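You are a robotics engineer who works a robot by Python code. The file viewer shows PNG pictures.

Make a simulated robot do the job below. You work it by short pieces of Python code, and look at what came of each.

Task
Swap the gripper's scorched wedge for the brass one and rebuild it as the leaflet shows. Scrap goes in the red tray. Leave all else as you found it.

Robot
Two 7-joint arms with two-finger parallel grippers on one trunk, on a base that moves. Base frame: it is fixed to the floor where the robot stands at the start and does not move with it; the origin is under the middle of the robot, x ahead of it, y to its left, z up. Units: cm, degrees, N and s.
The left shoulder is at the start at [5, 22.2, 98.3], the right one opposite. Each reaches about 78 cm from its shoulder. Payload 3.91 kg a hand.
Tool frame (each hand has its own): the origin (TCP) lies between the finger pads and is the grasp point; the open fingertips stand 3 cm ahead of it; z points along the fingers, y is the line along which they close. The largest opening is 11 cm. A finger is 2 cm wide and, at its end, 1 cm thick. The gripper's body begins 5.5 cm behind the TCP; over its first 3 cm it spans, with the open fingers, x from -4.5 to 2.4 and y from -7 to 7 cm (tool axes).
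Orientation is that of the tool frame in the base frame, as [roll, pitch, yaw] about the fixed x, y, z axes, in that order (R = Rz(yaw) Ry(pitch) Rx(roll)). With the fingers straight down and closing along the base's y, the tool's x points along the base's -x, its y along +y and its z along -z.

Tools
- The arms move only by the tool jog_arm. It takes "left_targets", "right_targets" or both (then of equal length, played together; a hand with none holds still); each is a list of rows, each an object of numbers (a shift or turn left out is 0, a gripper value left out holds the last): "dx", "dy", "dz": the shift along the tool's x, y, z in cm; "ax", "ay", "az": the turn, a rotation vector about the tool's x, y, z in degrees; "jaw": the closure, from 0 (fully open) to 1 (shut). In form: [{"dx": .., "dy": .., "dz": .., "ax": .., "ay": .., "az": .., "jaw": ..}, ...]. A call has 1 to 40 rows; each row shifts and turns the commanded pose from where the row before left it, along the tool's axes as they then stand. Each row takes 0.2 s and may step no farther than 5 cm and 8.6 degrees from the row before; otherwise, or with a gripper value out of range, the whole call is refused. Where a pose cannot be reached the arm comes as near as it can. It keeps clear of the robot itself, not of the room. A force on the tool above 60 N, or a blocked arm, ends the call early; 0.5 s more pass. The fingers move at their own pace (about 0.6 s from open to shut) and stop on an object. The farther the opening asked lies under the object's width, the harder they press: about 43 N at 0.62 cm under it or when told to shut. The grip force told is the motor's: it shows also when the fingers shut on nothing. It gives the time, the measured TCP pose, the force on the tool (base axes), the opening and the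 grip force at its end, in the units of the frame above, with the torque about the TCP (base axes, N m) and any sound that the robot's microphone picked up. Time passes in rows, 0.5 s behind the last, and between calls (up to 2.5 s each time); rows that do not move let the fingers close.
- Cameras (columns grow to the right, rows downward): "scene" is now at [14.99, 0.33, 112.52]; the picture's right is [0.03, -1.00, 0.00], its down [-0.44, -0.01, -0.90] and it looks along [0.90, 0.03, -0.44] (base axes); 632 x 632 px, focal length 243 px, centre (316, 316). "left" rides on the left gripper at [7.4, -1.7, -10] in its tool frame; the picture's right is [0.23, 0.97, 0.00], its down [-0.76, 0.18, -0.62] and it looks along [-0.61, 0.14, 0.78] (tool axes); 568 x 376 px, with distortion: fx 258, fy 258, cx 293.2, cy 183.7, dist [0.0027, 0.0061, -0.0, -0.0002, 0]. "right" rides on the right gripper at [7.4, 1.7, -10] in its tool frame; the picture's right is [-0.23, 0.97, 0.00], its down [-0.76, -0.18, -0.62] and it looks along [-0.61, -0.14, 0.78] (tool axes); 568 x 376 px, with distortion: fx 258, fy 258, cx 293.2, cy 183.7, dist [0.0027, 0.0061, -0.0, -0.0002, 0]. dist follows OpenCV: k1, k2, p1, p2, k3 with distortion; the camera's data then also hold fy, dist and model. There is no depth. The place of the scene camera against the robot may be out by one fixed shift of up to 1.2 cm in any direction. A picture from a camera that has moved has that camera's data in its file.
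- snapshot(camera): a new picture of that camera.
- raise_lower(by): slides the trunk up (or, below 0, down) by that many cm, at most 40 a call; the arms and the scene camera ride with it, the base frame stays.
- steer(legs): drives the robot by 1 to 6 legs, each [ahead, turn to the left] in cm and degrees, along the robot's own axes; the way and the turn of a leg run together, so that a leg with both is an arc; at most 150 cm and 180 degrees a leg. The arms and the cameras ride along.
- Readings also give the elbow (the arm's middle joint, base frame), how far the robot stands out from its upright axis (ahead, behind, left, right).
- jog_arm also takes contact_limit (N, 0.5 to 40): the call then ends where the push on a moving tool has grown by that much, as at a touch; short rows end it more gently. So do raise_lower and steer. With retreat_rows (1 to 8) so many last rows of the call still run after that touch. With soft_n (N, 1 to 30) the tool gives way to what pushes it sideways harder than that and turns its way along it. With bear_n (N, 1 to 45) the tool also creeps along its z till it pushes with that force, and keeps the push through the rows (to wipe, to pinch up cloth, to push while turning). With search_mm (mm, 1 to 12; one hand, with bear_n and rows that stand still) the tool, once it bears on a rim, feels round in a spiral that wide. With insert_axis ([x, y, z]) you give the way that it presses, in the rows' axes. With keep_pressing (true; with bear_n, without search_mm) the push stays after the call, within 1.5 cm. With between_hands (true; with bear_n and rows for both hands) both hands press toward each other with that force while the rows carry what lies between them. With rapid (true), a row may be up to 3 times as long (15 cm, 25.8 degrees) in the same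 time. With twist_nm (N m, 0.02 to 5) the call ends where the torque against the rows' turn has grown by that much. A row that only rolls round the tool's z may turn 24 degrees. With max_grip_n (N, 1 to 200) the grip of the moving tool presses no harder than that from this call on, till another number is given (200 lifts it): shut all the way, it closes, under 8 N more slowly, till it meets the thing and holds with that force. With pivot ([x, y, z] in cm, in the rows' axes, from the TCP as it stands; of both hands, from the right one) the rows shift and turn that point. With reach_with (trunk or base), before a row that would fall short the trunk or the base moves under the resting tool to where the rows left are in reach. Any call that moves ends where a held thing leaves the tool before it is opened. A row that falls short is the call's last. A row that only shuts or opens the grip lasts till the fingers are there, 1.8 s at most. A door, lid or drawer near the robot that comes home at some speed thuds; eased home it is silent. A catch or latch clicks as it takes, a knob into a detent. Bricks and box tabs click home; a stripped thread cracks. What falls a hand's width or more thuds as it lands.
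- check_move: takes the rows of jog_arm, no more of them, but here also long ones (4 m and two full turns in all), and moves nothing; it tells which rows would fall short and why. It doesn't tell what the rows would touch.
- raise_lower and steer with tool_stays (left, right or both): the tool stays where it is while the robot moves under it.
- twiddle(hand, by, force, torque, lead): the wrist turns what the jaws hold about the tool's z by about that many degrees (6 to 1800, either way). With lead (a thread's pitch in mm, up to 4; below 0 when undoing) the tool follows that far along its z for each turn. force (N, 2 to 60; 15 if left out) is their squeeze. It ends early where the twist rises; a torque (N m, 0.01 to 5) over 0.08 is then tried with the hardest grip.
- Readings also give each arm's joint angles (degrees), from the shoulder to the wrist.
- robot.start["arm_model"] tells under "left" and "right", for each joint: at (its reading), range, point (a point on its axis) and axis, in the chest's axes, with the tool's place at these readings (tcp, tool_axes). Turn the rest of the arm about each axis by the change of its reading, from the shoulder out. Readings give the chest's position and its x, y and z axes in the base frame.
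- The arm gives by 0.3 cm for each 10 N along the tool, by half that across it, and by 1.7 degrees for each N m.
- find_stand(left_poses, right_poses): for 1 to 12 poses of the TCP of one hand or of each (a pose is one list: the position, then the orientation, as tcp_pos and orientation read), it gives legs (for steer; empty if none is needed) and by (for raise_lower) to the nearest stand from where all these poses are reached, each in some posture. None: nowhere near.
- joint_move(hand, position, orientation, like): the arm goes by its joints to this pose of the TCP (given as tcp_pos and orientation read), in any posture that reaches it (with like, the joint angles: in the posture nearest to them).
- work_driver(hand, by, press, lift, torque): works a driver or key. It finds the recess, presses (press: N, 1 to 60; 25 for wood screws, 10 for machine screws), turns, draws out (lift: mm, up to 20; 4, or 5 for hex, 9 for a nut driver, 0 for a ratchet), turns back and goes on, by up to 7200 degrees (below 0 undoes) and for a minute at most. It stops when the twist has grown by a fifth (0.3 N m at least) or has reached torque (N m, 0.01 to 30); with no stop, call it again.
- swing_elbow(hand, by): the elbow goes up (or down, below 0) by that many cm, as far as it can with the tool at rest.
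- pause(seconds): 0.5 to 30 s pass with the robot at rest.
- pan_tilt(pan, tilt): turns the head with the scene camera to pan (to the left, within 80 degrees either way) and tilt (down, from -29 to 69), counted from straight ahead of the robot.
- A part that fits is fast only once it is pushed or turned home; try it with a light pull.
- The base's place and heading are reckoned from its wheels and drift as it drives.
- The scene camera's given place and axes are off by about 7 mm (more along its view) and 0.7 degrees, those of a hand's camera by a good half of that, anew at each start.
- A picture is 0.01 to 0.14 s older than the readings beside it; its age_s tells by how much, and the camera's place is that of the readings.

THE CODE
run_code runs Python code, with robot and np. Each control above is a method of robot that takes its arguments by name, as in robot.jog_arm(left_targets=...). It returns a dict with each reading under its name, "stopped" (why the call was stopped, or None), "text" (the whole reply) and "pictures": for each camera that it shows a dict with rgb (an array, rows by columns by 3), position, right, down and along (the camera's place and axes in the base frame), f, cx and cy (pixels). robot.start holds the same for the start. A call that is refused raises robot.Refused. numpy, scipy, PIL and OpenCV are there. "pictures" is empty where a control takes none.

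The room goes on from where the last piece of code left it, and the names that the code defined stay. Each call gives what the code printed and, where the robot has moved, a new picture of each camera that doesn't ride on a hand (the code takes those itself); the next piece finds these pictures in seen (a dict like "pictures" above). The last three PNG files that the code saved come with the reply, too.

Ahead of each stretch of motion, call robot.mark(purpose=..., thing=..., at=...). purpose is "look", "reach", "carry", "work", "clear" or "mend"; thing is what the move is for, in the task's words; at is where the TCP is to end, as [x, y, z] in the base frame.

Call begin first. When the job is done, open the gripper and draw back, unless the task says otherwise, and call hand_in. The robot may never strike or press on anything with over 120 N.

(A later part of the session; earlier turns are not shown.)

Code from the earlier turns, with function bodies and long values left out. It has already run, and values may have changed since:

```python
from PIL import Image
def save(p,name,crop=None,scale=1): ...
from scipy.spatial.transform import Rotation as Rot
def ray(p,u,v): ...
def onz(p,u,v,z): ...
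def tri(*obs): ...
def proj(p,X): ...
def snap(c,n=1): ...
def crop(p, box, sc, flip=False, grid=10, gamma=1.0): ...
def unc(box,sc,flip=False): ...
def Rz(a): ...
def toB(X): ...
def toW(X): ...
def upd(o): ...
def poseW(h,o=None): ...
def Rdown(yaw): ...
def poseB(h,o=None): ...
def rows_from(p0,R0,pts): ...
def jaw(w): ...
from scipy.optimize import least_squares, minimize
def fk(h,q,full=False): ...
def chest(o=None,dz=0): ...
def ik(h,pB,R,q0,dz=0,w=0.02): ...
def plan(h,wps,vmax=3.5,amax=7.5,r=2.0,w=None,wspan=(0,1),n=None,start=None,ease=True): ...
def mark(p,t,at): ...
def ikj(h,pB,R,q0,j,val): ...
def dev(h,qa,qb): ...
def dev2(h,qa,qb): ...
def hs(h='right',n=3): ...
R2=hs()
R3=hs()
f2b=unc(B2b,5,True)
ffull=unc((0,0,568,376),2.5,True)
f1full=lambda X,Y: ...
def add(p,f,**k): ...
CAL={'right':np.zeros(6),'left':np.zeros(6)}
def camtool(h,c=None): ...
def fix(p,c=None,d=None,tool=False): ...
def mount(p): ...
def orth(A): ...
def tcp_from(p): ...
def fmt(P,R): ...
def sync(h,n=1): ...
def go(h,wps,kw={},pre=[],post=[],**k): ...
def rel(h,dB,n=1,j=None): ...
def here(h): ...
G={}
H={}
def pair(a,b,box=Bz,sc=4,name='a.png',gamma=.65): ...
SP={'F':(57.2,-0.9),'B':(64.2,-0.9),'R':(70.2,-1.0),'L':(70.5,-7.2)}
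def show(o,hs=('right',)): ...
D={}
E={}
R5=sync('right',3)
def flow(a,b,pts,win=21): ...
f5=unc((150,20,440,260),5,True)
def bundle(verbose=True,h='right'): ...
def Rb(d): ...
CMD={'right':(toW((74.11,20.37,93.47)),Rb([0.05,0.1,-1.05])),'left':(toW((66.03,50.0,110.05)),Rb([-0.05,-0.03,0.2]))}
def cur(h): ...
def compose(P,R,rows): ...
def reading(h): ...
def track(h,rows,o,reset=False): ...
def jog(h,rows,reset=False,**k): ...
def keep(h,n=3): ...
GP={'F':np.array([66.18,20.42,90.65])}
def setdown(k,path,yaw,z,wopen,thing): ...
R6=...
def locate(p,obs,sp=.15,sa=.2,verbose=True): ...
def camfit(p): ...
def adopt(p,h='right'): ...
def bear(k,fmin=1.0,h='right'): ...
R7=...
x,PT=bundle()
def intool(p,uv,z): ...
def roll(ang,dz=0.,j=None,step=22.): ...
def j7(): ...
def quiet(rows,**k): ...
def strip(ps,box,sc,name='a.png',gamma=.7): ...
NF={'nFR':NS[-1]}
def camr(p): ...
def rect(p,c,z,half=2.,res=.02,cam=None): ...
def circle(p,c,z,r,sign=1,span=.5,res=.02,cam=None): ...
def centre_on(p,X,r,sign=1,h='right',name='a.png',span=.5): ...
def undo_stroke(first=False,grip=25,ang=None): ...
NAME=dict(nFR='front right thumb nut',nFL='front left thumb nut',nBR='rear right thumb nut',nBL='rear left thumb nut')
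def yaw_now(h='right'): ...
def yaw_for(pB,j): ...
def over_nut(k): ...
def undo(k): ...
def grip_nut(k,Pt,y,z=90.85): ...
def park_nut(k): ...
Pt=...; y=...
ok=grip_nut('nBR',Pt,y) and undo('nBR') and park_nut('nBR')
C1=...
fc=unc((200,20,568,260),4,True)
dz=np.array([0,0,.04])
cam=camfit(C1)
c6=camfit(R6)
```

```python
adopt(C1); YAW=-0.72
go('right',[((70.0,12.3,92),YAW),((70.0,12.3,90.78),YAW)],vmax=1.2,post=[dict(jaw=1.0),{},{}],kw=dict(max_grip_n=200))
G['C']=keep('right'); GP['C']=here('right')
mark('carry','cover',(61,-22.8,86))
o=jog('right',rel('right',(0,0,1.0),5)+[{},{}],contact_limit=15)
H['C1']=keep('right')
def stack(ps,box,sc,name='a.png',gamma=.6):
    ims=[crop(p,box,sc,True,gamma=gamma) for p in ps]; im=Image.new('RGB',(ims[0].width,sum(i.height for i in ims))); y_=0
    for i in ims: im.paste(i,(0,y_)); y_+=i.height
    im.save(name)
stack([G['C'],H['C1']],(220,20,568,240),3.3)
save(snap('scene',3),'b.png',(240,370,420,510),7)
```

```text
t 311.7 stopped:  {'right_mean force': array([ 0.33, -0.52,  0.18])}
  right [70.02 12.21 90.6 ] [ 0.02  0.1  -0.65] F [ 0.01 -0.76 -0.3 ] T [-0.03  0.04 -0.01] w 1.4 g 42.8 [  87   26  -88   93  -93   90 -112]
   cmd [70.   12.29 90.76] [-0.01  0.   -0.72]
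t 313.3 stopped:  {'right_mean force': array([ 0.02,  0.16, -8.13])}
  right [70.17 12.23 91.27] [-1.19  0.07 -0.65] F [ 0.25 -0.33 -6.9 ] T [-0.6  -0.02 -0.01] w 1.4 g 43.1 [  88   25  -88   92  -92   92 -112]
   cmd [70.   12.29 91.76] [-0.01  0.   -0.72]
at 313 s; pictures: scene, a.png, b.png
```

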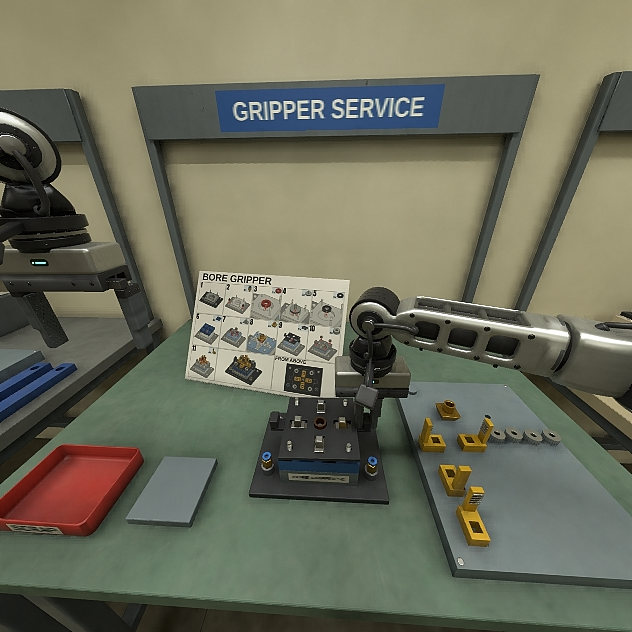

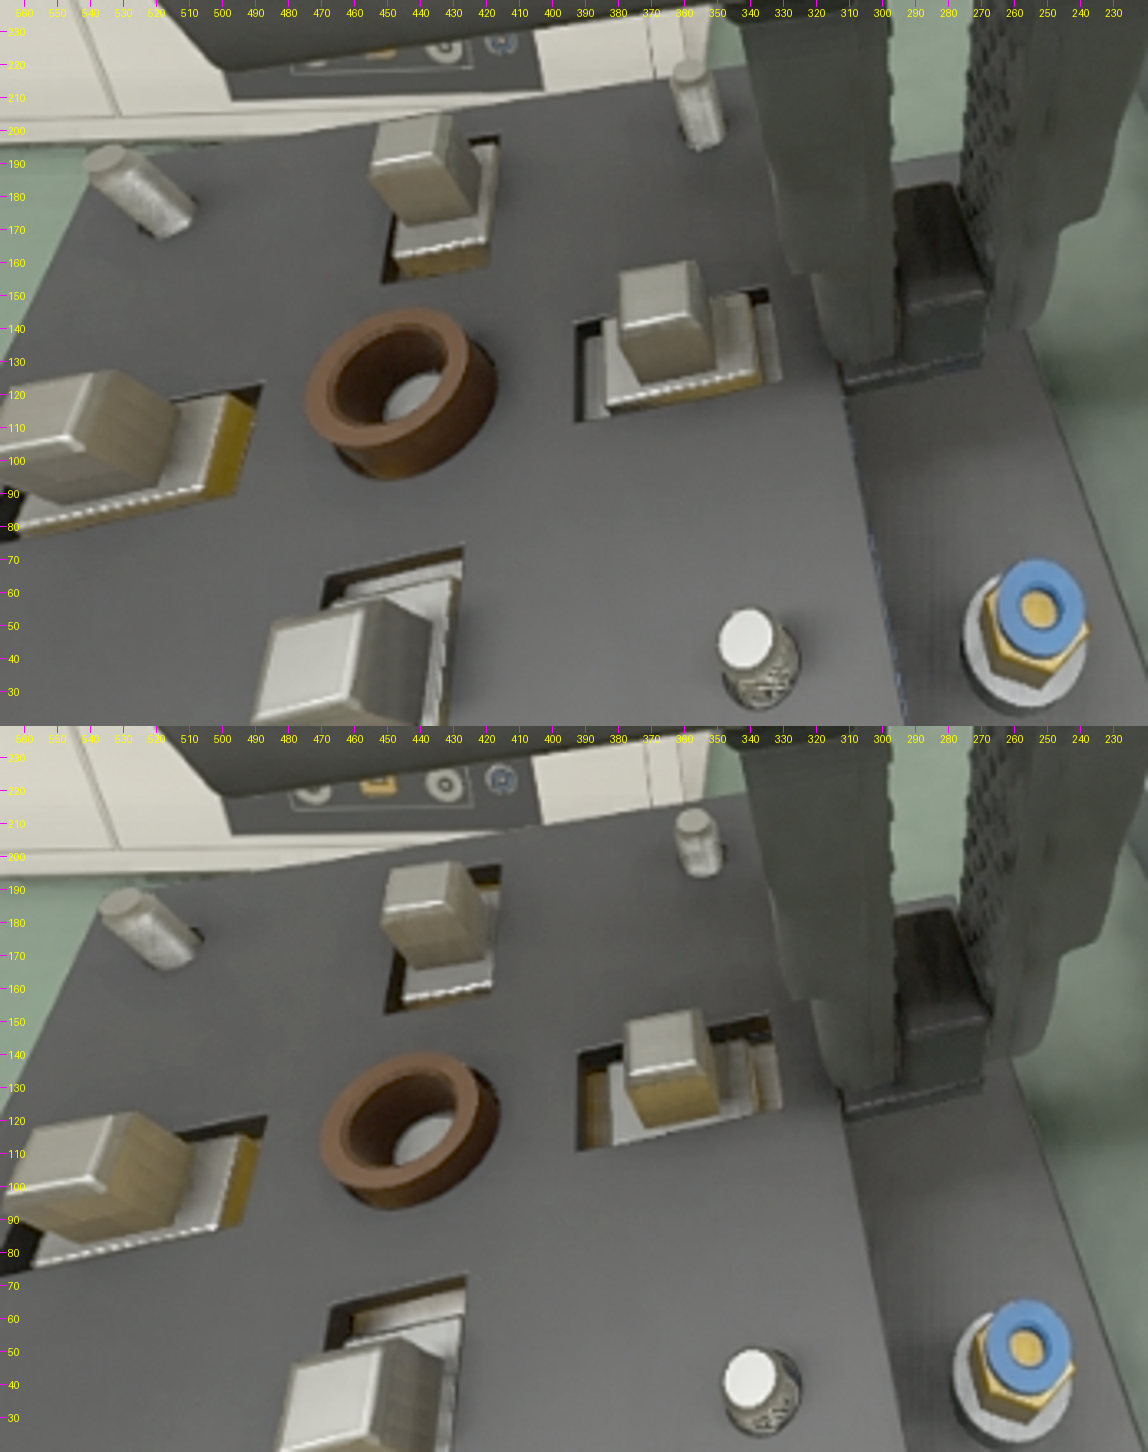

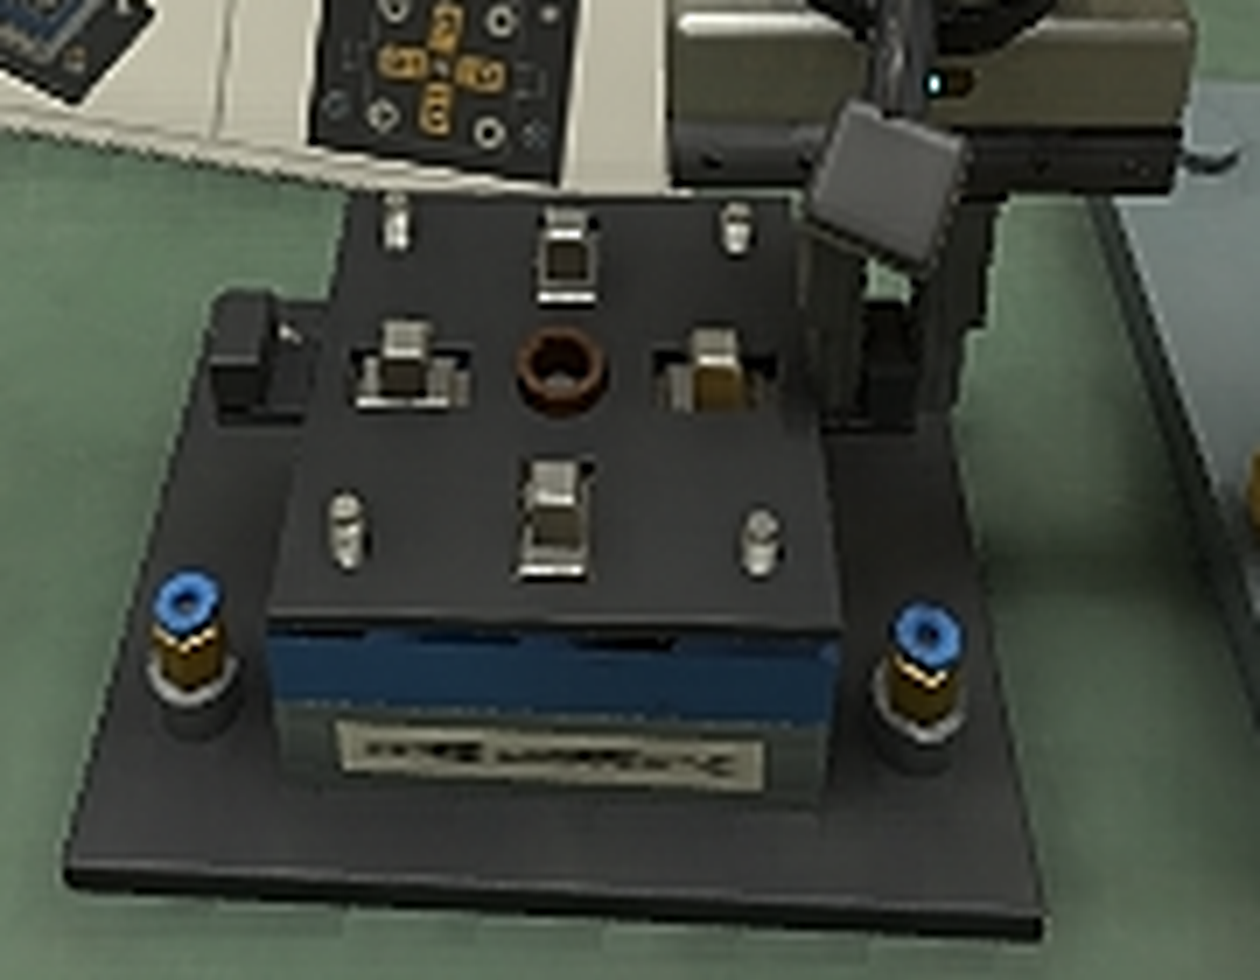

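```python
def Rt(tu,tv,yaw): return Rb([tu,tv,yaw])
o=go('right',[((70.0,12.27,92.5),Rt(1.4,0,YAW))],n=5,post=[{},{},{}],kw=dict(contact_limit=10))
H['C2']=keep('right')
# in-grip motion of cover features (slot corners, lug) between the pictures
fg=unc((220,20,568,240),3.3,True)
cp=[fg(573,322),fg(576,421),fg(463,546),fg(263,383),fg(499,137),fg(383,283),fg(768,290),fg(985,290),fg(845,388)]
print((flow(H['C1'],H['C2'],cp,9)-cp).round(2).tolist())
stack([H['C1'],H['C2']],(220,20,568,240),3.3)
```

```text
t 315.1 stopped:  {'right_mean force': array([-0.54, -0.99, -7.37])}
  right [70.14 12.29 92.29] [ 1.53  0.22 -0.72] F [-0.75  0.22 -6.6 ] T [-0.66  0.   -0.01] w 1.4 g 43.1 [  88   27  -87   93  -91   91 -113]
   cmd [70.   12.27 92.5 ] [ 1.4   0.   -0.72]
[[-0.3, -0.1], [-0.37, 0.08], [0.37, -0.45], [0.19, -0.36], [0.27, -0.43], [-0.48, 0.28], [-0.14, -0.02], [-0.09, 0.03], [-0.14, 0.29]]
at 315 s; pictures: scene, a.png
```

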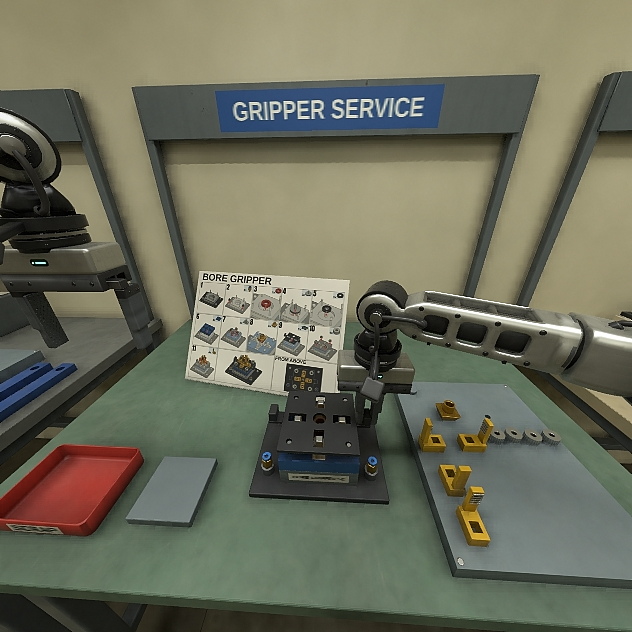

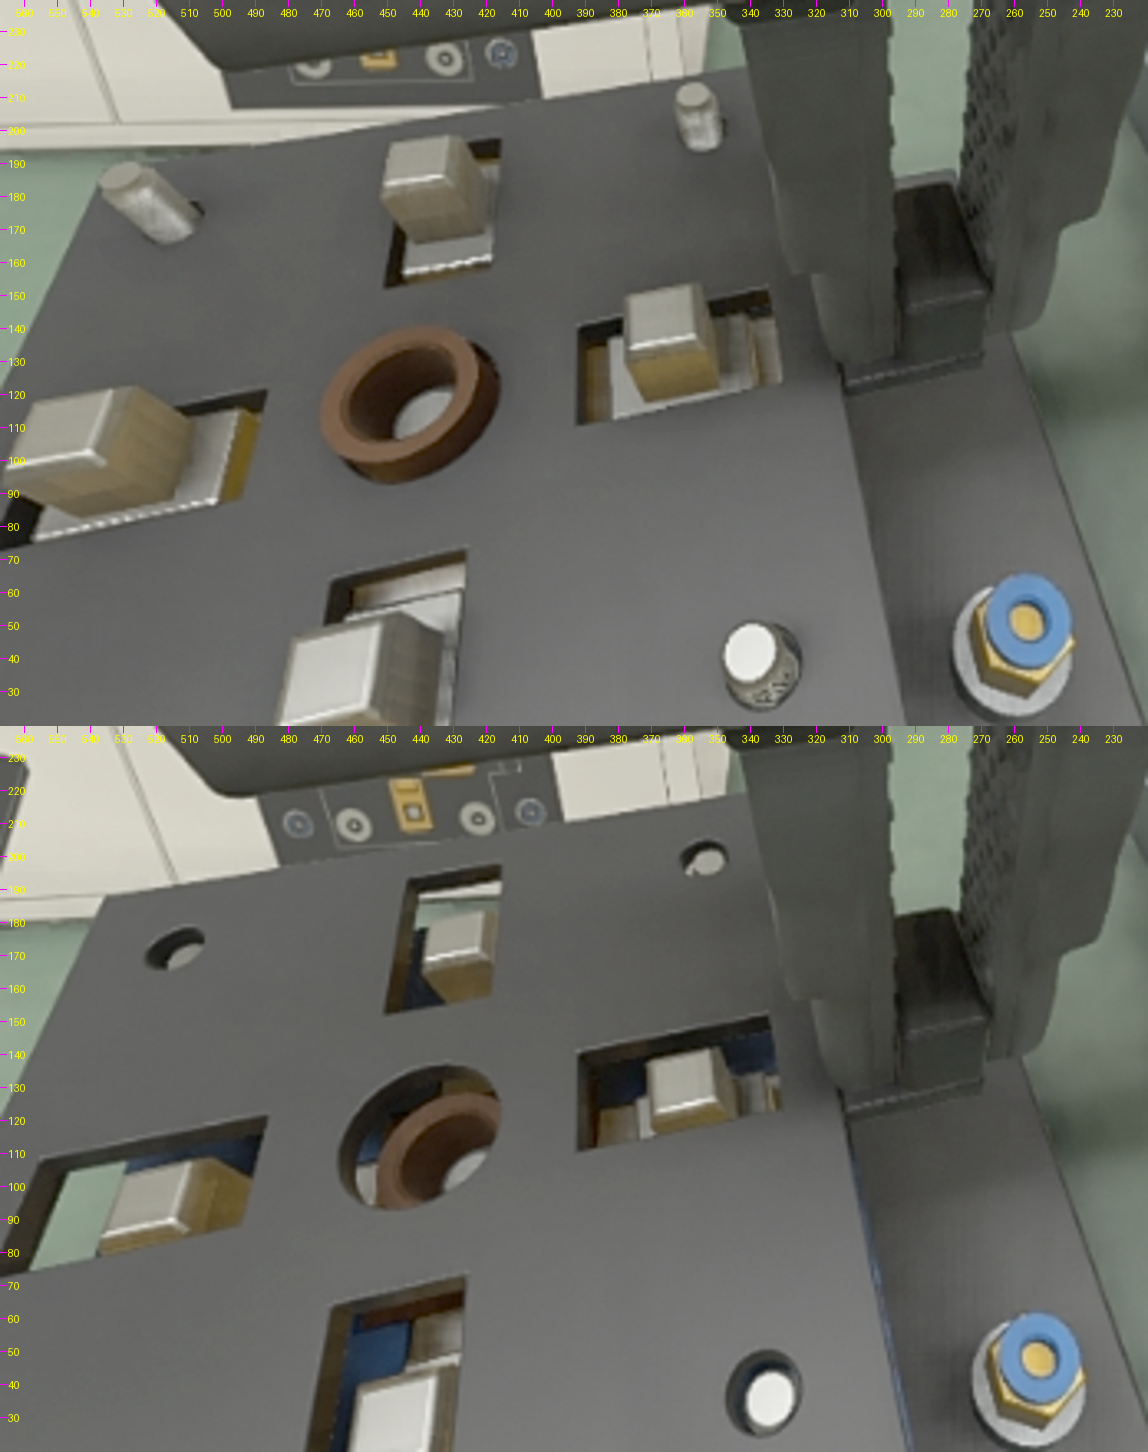

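```python
SP['C']=(60.9,-22.8); RC=Rt(.5,0,YAW)
o=go('right',[((70.0,12.28,96),RC),((61.5,-14,96.3),RC),((*SP['C'],95.5),RC),((*SP['C'],87.3),RC)],r=1.8,vmax=2.2,post=[{},{}])
H['C3']=keep('right')
print((flow(H['C2'],H['C3'],cp,9)-cp).round(2).tolist())
crop(H['C3'],(200,0,568,260),3.3,True,gamma=.6).save('a.png')
save(snap('scene',3),'b.png',(240,370,420,510),7)
```

```text
t 321.0 stopped:  {'right_mean force': array([-0.06,  0.18, -7.5 ])}
  right [ 61.11 -22.73  87.06] [ 0.85  0.33 -0.72] F [-0.74  0.44 -7.8 ] T [-0.61  0.02 -0.01] w 1.4 g 43.0 [  76   85  -85  106  -93   82 -158]
   cmd [ 60.9 -22.8  87.3] [ 0.5   0.   -0.72]
[[-0.07, -0.11], [-0.27, 0.06], [-0.19, 0.04], [-0.06, -0.37], [98.87, -82.79], [-0.08, -0.13], [0.44, -0.72], [0.5, 0.4], [0.16, 0.1]]
at 321 s; pictures: scene, a.png, b.png
```

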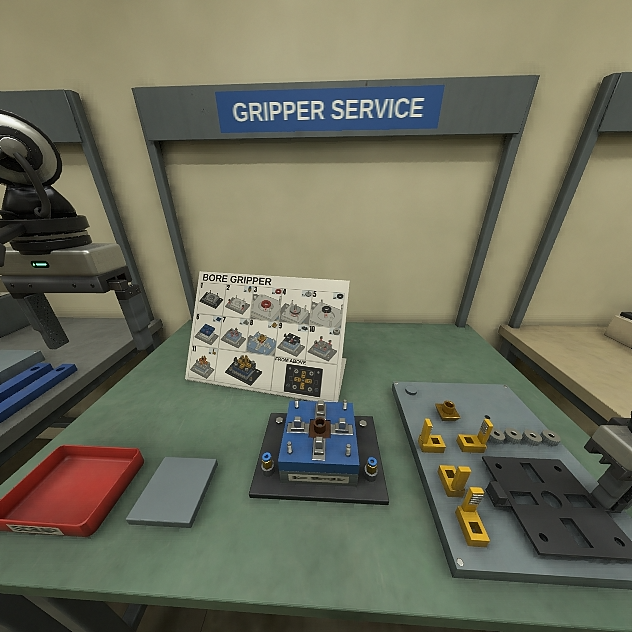

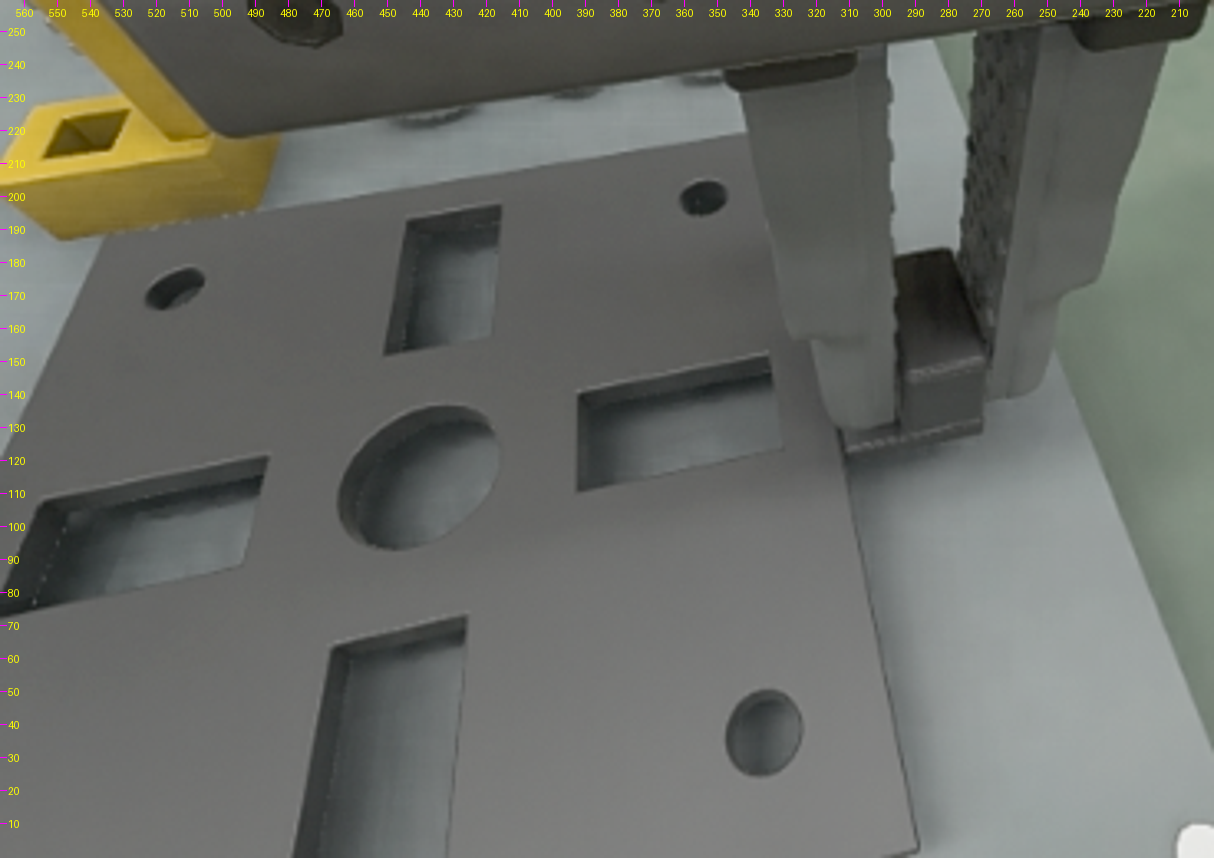

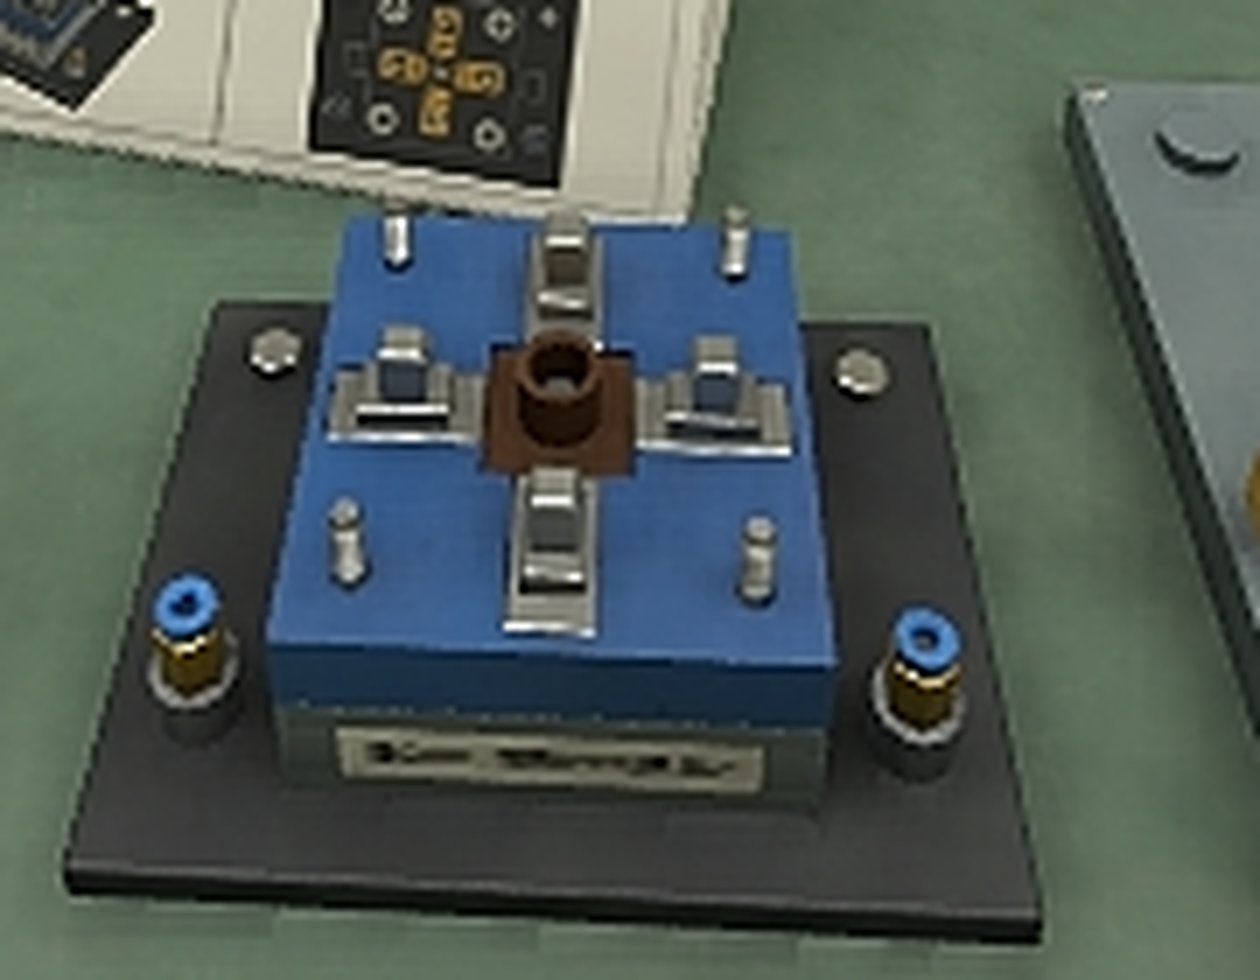

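```python
o=go('right',[((*SP['C'],86.0),Rt(.0,0,YAW))],n=9,ease=False,post=[{},{}],kw=dict(contact_limit=8))
```

```text
t 323.6 stopped: stopped in row 11 (right hand): the force on the tool changed by as much as was asked; the commanded pose now  {'right_mean force': array([-1.85, -1.6 ,  0.84])}
  right [ 60.98 -22.79  86.31] [ 0.62  0.19 -0.59] F [-1.69  1.11 -5.  ] T [-0.59 -0.14  0.03] w 1.4 g 42.8 [  75   85  -85  107  -94   80 -157]
   cmd [ 60.9  -22.8   86.24] [ 0.09  0.   -0.72]
at 324 s; pictures: scene
```

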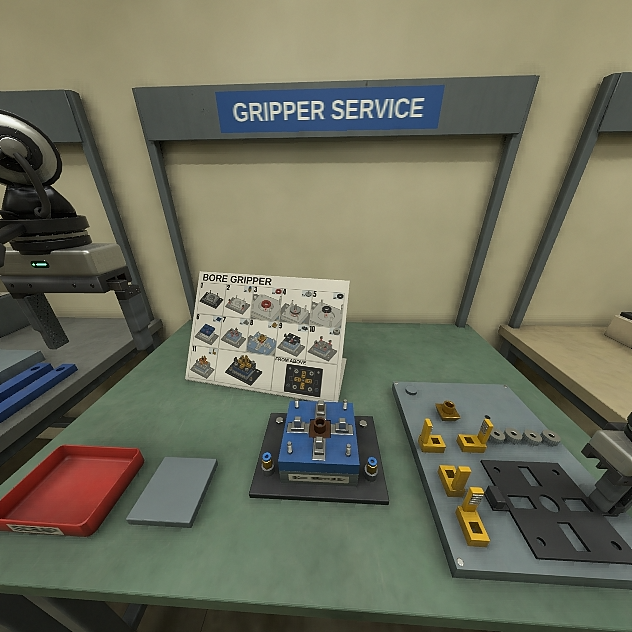

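```python
o=go('right',[((60.9,-22.76,86.12),Rt(-1.0,-.1,YAW))],n=3,ease=False,post=[{},{},{}])
D['C']=keep('right')
```

```text
t 324.9 stopped:  {'right_mean force': array([-0.69, -0.46, -1.36])}
  right [ 61.03 -22.59  86.28] [ 0.47 -0.02 -0.59] F [-0.5 -1.1 -0.5] T [-0.06  0.03  0.02] w 1.4 g 43.0 [  75   85  -85  107  -94   81 -157]
  RESYNC [0.09 0.15 0.1 ] [ 1.3  -0.49  0.13]
   cmd [ 60.99 -22.61  86.22] [ 0.38 -0.01 -0.6 ]
at 325 s; pictures: scene
```

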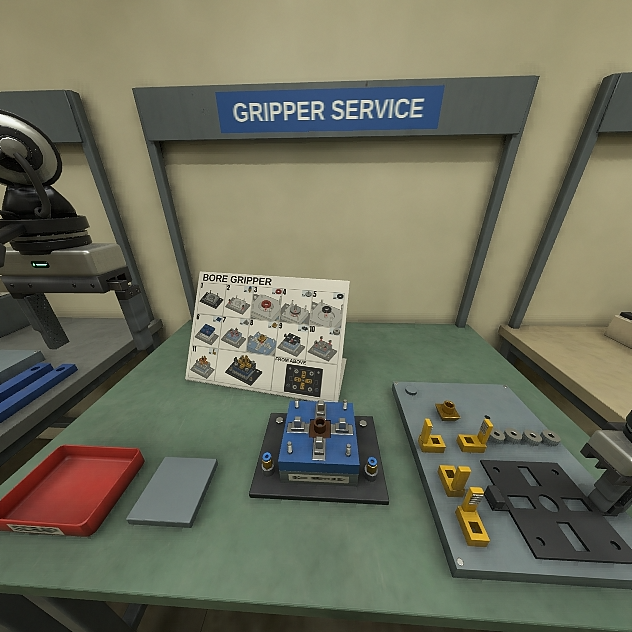

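```python
CMD['right']=(toW((60.92,-22.74,86.12)),Rt(-1.0,-.1,YAW))
def track(h,rows,o,reset=False,fuse=True):
    path=compose(*CMD[h],rows); P,R=path[-1]; Pm,Rm=reading(h)
    if o['stopped'] and rows:
        best=None
        for (a,Ra),(b,Rb_) in zip(path[:-1],path[1:]):
            for t in np.linspace(0,1,21):
                p=a+(b-a)*t; Rt_=Ra*Rot.from_rotvec((Ra.inv()*Rb_).as_rotvec()*t); e=np.linalg.norm(p-Pm)+(Rt_.inv()*Rm).magnitude()*5
                if best is None or e<best[0]: best=(e,p,Rt_)
        _,P,R=best
    F=np.linalg.norm(o[h+'_contact_force']); e=np.linalg.norm(Pm-P); a=(Rm*R.inv()).as_rotvec()
    if reset: P,R=Pm,Rm
    elif F<4 and (e>.5 or np.degrees(np.linalg.norm(a))>1.0): print('  OFF by',toB(Pm-P),np.degrees(toB(a)))
    elif F<4 and fuse: P=P+.15*(Pm-P); R=Rot.from_rotvec(.1*a)*R
    CMD[h]=(P,R); print('   cmd',*fmt(P,R))
def jog2(lr,rr,**k):
    n=max(len(lr),len(rr)); lr=lr+[{}]*(n-len(lr)); rr=rr+[{}]*(n-len(rr))
    o=upd(robot.jog_arm(left_targets=lr,right_targets=rr,**k)); show(o,('left','right')); track('left',lr,o); track('right',rr,o); return o
mark('clear','cover',(60.9,-22.7,94))
jog('right',[dict(jaw=jaw(2.9))]); E['C']=keep('right')
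mark('reach','scorched wedge (left hand), brass wedge (right hand)',(70.1,20.4,90.4))
rr=plan('right',[((60.92,-22.74,95),YAW),((75,-8.5,96),-42),((77.58,-6.31,92),-48)],start=cur('right'),w=3.6,wspan=(.3,1),r=2.5)
lr=plan('left',[((69.5,24,100),40),((70.1,20.4,94.5),44.3)],start=cur('left'),w=3.4,r=3)
print(len(rr),len(lr))
jog2(lr,rr)
W1=keep('right'); WL1=keep('left')
crop(W1,(190,40,400,230),6,True,gamma=.7).save('a.png'); crop(WL1,(140,0,460,260),4.5,True,gamma=.7).save('b.png')
stack([D['C'],E['C']],(220,20,568,240),2.5,'c.png')
```

```text
t 326.4 stopped:  {'right_mean force': array([ 0.19,  0.27, -0.53])}
  right [ 60.97 -22.62  86.34] [-0.51 -0.09 -0.55] F [0.24 1.2  2.  ] T [0.06 0.01 0.  ] w 2.88 g 1.0 [  75   85  -85  107  -95   81 -157]
   cmd [ 60.93 -22.72  86.14] [-0.96 -0.1  -0.7 ]
12 12
t 329.3 stopped:  
  left [70.16 20.29 94.36] [ 0.2   0.11 44.48] F [ 0.19  0.3  -0.9 ] T [-0.01  0.01 -0.01] w 3.41 g 0.1 [ 110   10 -111   83  -68   76  -69]
  right [77.6  -6.28 92.03] [  0.28   0.33 -47.92] F [ 0.97  0.54 -0.6 ] T [-0.03  0.01  0.  ] w 3.57 g 0.0 [ 84  42 -79  77 -95  95 -98]
   cmd [70.1  20.39 94.47] [ 0.03  0.01 44.31]
   cmd [77.59 -6.31 92.01] [  0.03   0.03 -47.99]
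at 329 s; pictures: scene, a.png, b.png, c.png
```

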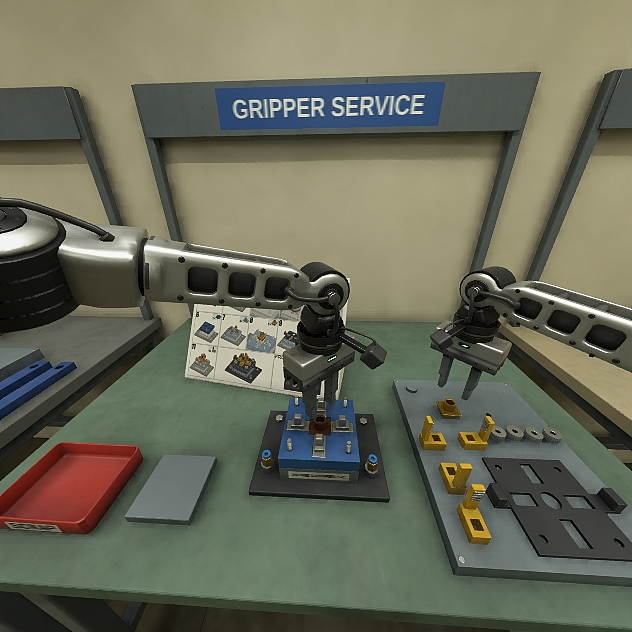

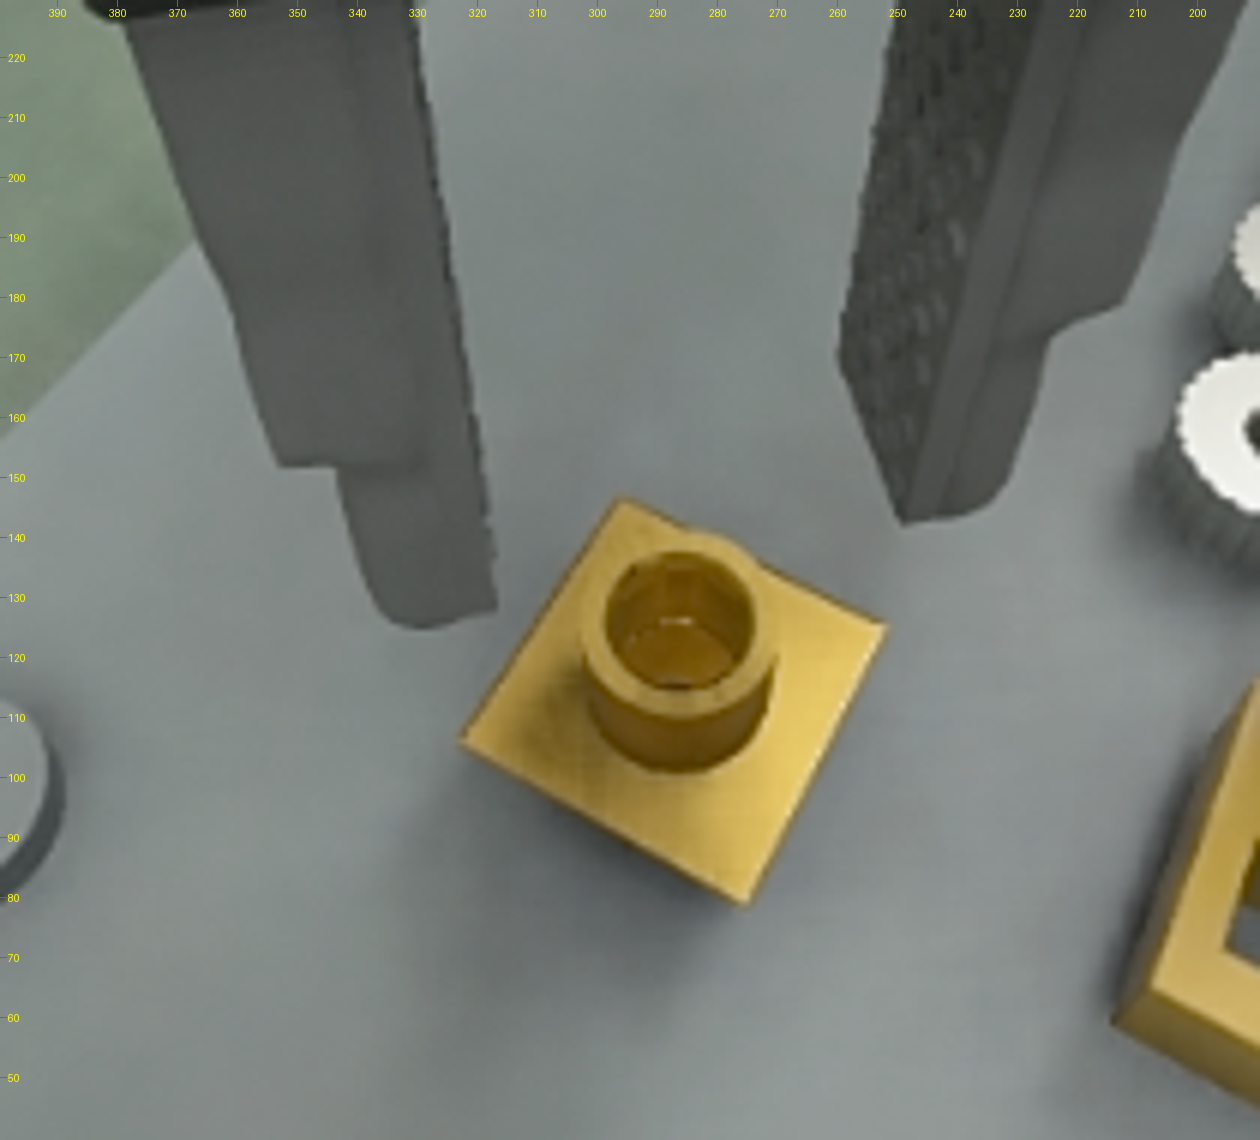

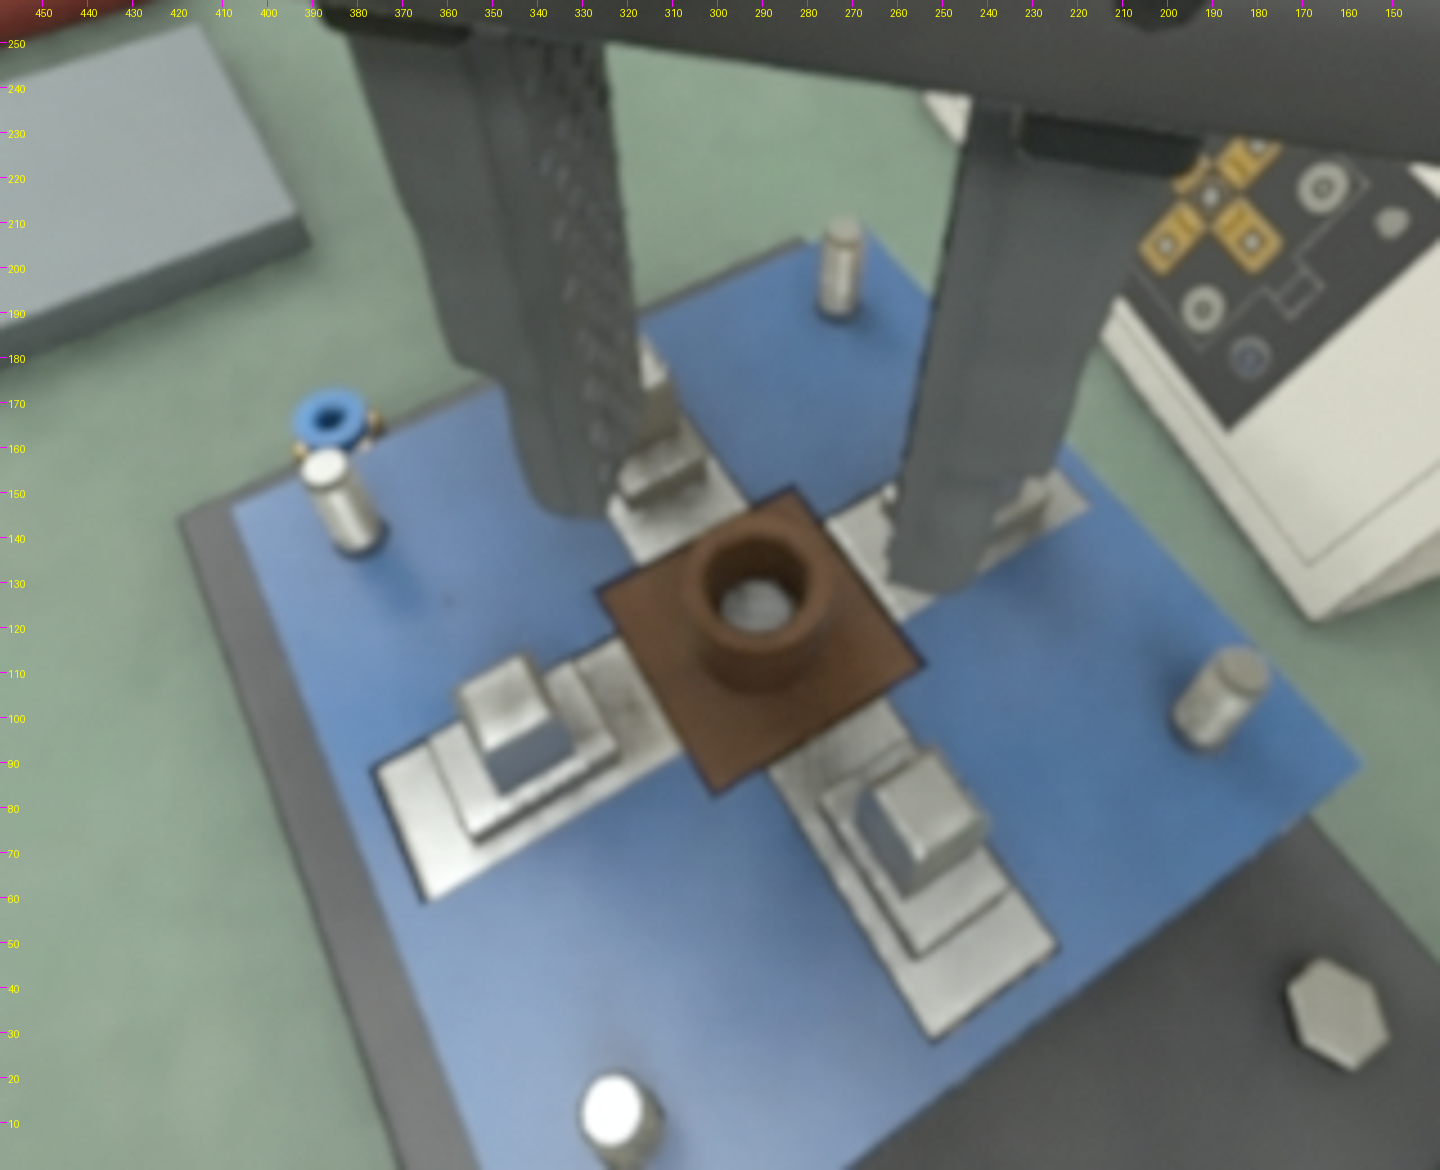

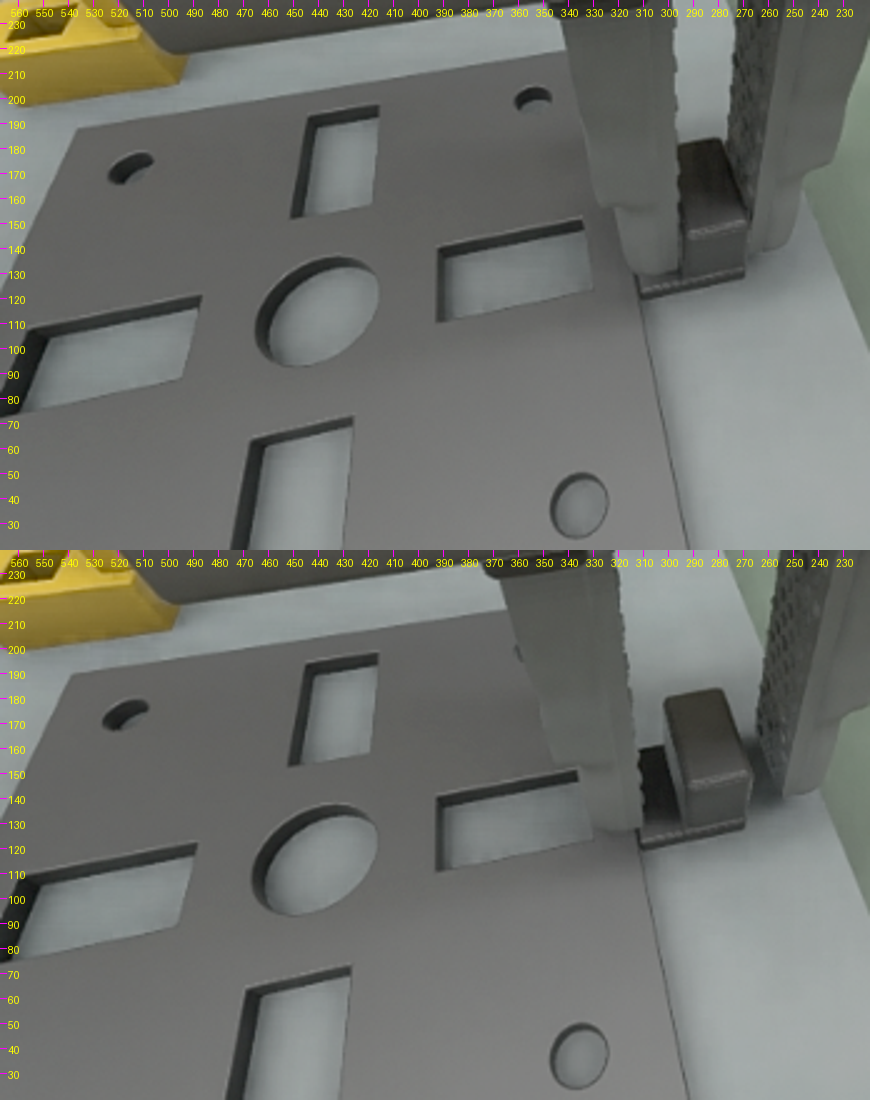

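```python
fw=unc((140,0,460,260),4.5,True); fL=lambda X,Y:(568-X/2,376-Y/2)
obsL=[(PT['nFL']+dz,fw(324,467)),(PT['nBL']+dz,fw(843,233)),(PT['nBR']+dz,fw(1241,671)),(PT['nFR']+dz,fw(612,1109)),(PT['blueL'],fw(330,417))]
tipsL=[(3.41,1,1,fw(605,520)),(3.41,-1,1,fw(887,582)),(10.99,1,1,fL(360,436)),(10.99,1,-1,fL(387,388)),(10.99,-1,1,fL(756,520))]
P0_=(WL1['tcp'][0]+WL1['raw'][0])/2
def f(x):
    q=dict(WL1); q['tcp']=(P0_,WL1['tcp'][1]); c=fix(q,x[:6],x[6:]); ct=fix(q,x[:6],tool=True)
    return np.r_[np.concatenate([(proj(c,toW(X))[0]-uv)/.4 for X,uv in obsL]),np.concatenate([(proj(ct,[sx*.97,sy*w/2,3])[0]-uv)/1.2 for w,sy,sx,uv in tipsL]),x[:3]/.5,x[3:6]/.35,x[6:9]/.12,x[9:]/.16]
s_=least_squares(f,np.zeros(12)); print(s_.x,s_.fun[:20].round(1)); CAL['left']=s_.x[:6]
WL1['fit']=(P0_+s_.x[6:9],Rot.from_rotvec(np.radians(s_.x[9:]))*WL1['tcp'][1]); print(fmt(*WL1['fit']))
cl=camfit(WL1)
print('wedge corners',[toB(onz(cl,*fw(*xy),87.0))[:2] for xy in [(795,487),(925,663),(714,797),(596,592)]])
print('housing',[toB(onz(cl,*fw(*xy),87.0))[:2] for xy in [(230,511),(1363,765)]])
print('collar',toB(onz(cl,*fw(757,582),88.45)))
fb=unc((190,40,400,230),6,True); cb,tc=camr(W1)
print('brass bore',toB(tri((cb,*fb(680,621)),(camfit(R3),*ffull(1160,346)),(camfit(R2),*f2b(279,135)))[0]))
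for z in (84.3,84.5,84.7):
    cs=np.array([toB(onz(cb,*fb(*xy),z))[:2] for xy in [(621,495),(889,626),(748,907),(458,741)]]); d=np.roll(cs,-1,0)-cs
    print(z,cs.mean(0),np.linalg.norm(d,axis=1),(np.degrees(np.arctan2(d[:,1],d[:,0]))+45)%90-45)
for z in (85.8,86.,86.2): print(z,toB(onz(cb,*fb(680,621),z)),np.linalg.norm(onz(cb,*fb(580,625),z)-onz(cb,*fb(780,622),z)))
```

```text
[ 0.23  0.12  0.36  0.47  0.17 -0.21 -0.08 -0.07  0.16 -0.13 -0.    0.11] [ 0.  -0.2 -0.6  0.8 -0.3  0.5  0.4 -0.   0.3 -1.2 -0.8 -0.4  0.9  0.2 -0.4 -0.4 -0.9  1.   1.2 -0.6]
(array([70.07, 20.24, 94.47]), array([ 0.07,  0.15, 44.58]))
wedge corners [array([72.01, 22.15]), array([71.98, 18.46]), array([68.18, 18.46]), array([68.23, 22.21])]
housing [array([63.7 , 26.79]), array([76.46, 13.84])]
collar [70.11 20.38 88.45]
brass bore [77.57 -6.32 85.99]
84.3 [77.55 -6.38] [3.67 3.7  3.68 3.68] [-0.09 -0.3  -0.38 -0.55]
84.5 [77.51 -6.31] [3.62 3.65 3.64 3.64] [-0.09 -0.3  -0.38 -0.55]
84.7 [77.48 -6.23] [3.58 3.61 3.59 3.59] [-0.09 -0.3  -0.38 -0.55]
85.8 [77.59 -6.42 85.8 ] 2.1709282023261176
86.0 [77.55 -6.33 86.  ] 2.1429035386057147
86.2 [77.5  -6.24 86.2 ] 2.1148788748852967
at 329 s; pictures: none, as the robot has not moved
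```

```python
CMD['left']=(WL1['fit'][0],CMD['left'][1]); CMD['right']=(tc[0],Rot.concatenate([CMD['right'][1],tc[1]]).mean())
lr=plan('left',[((70.10,20.37,92.5),44.3),((70.10,20.37,90.38),44.3)],start=cur('left'),vmax=1.2,n=6)
rr=plan('right',[((77.56,-6.35,90),-45.35),((77.56,-6.35,87.85),-45.35)],start=cur('right'),vmax=1.2,n=6)
cl_=[dict(jaw=1.0),{},{}]
o=jog2(lr+cl_,rr+cl_,max_grip_n=30)
print(toB(o['left_mean force']))
G['old']=keep('left'); G['W']=keep('right')
strip([G['old'],G['W']],(210,70,370,230),4.5)
```

```text
t 331.9 stopped:  {'right_mean force': array([ 0.11, -0.23,  0.06])}
  left [70.25 20.52 90.29] [ 0.07  0.11 44.34] F [0.54 1.   0.2 ] T [-0.01 -0.03  0.01] w 2.15 g 28.7 [ 107    9 -115   83  -69   71  -69]
  right [77.54 -6.47 87.9 ] [  0.32   0.29 -45.5 ] F [ 0.52 -0.43 -0.3 ] T [-0.    0.01 -0.03] w 2.15 g 27.8 [  80   42  -81   76  -97   91 -101]
   cmd [70.12 20.4  90.37] [ 0.01  0.01 44.31]
   cmd [77.56 -6.35 87.85] [  0.03   0.03 -45.38]
[-0.04  0.19  0.59]
at 332 s; pictures: scene, a.png
```

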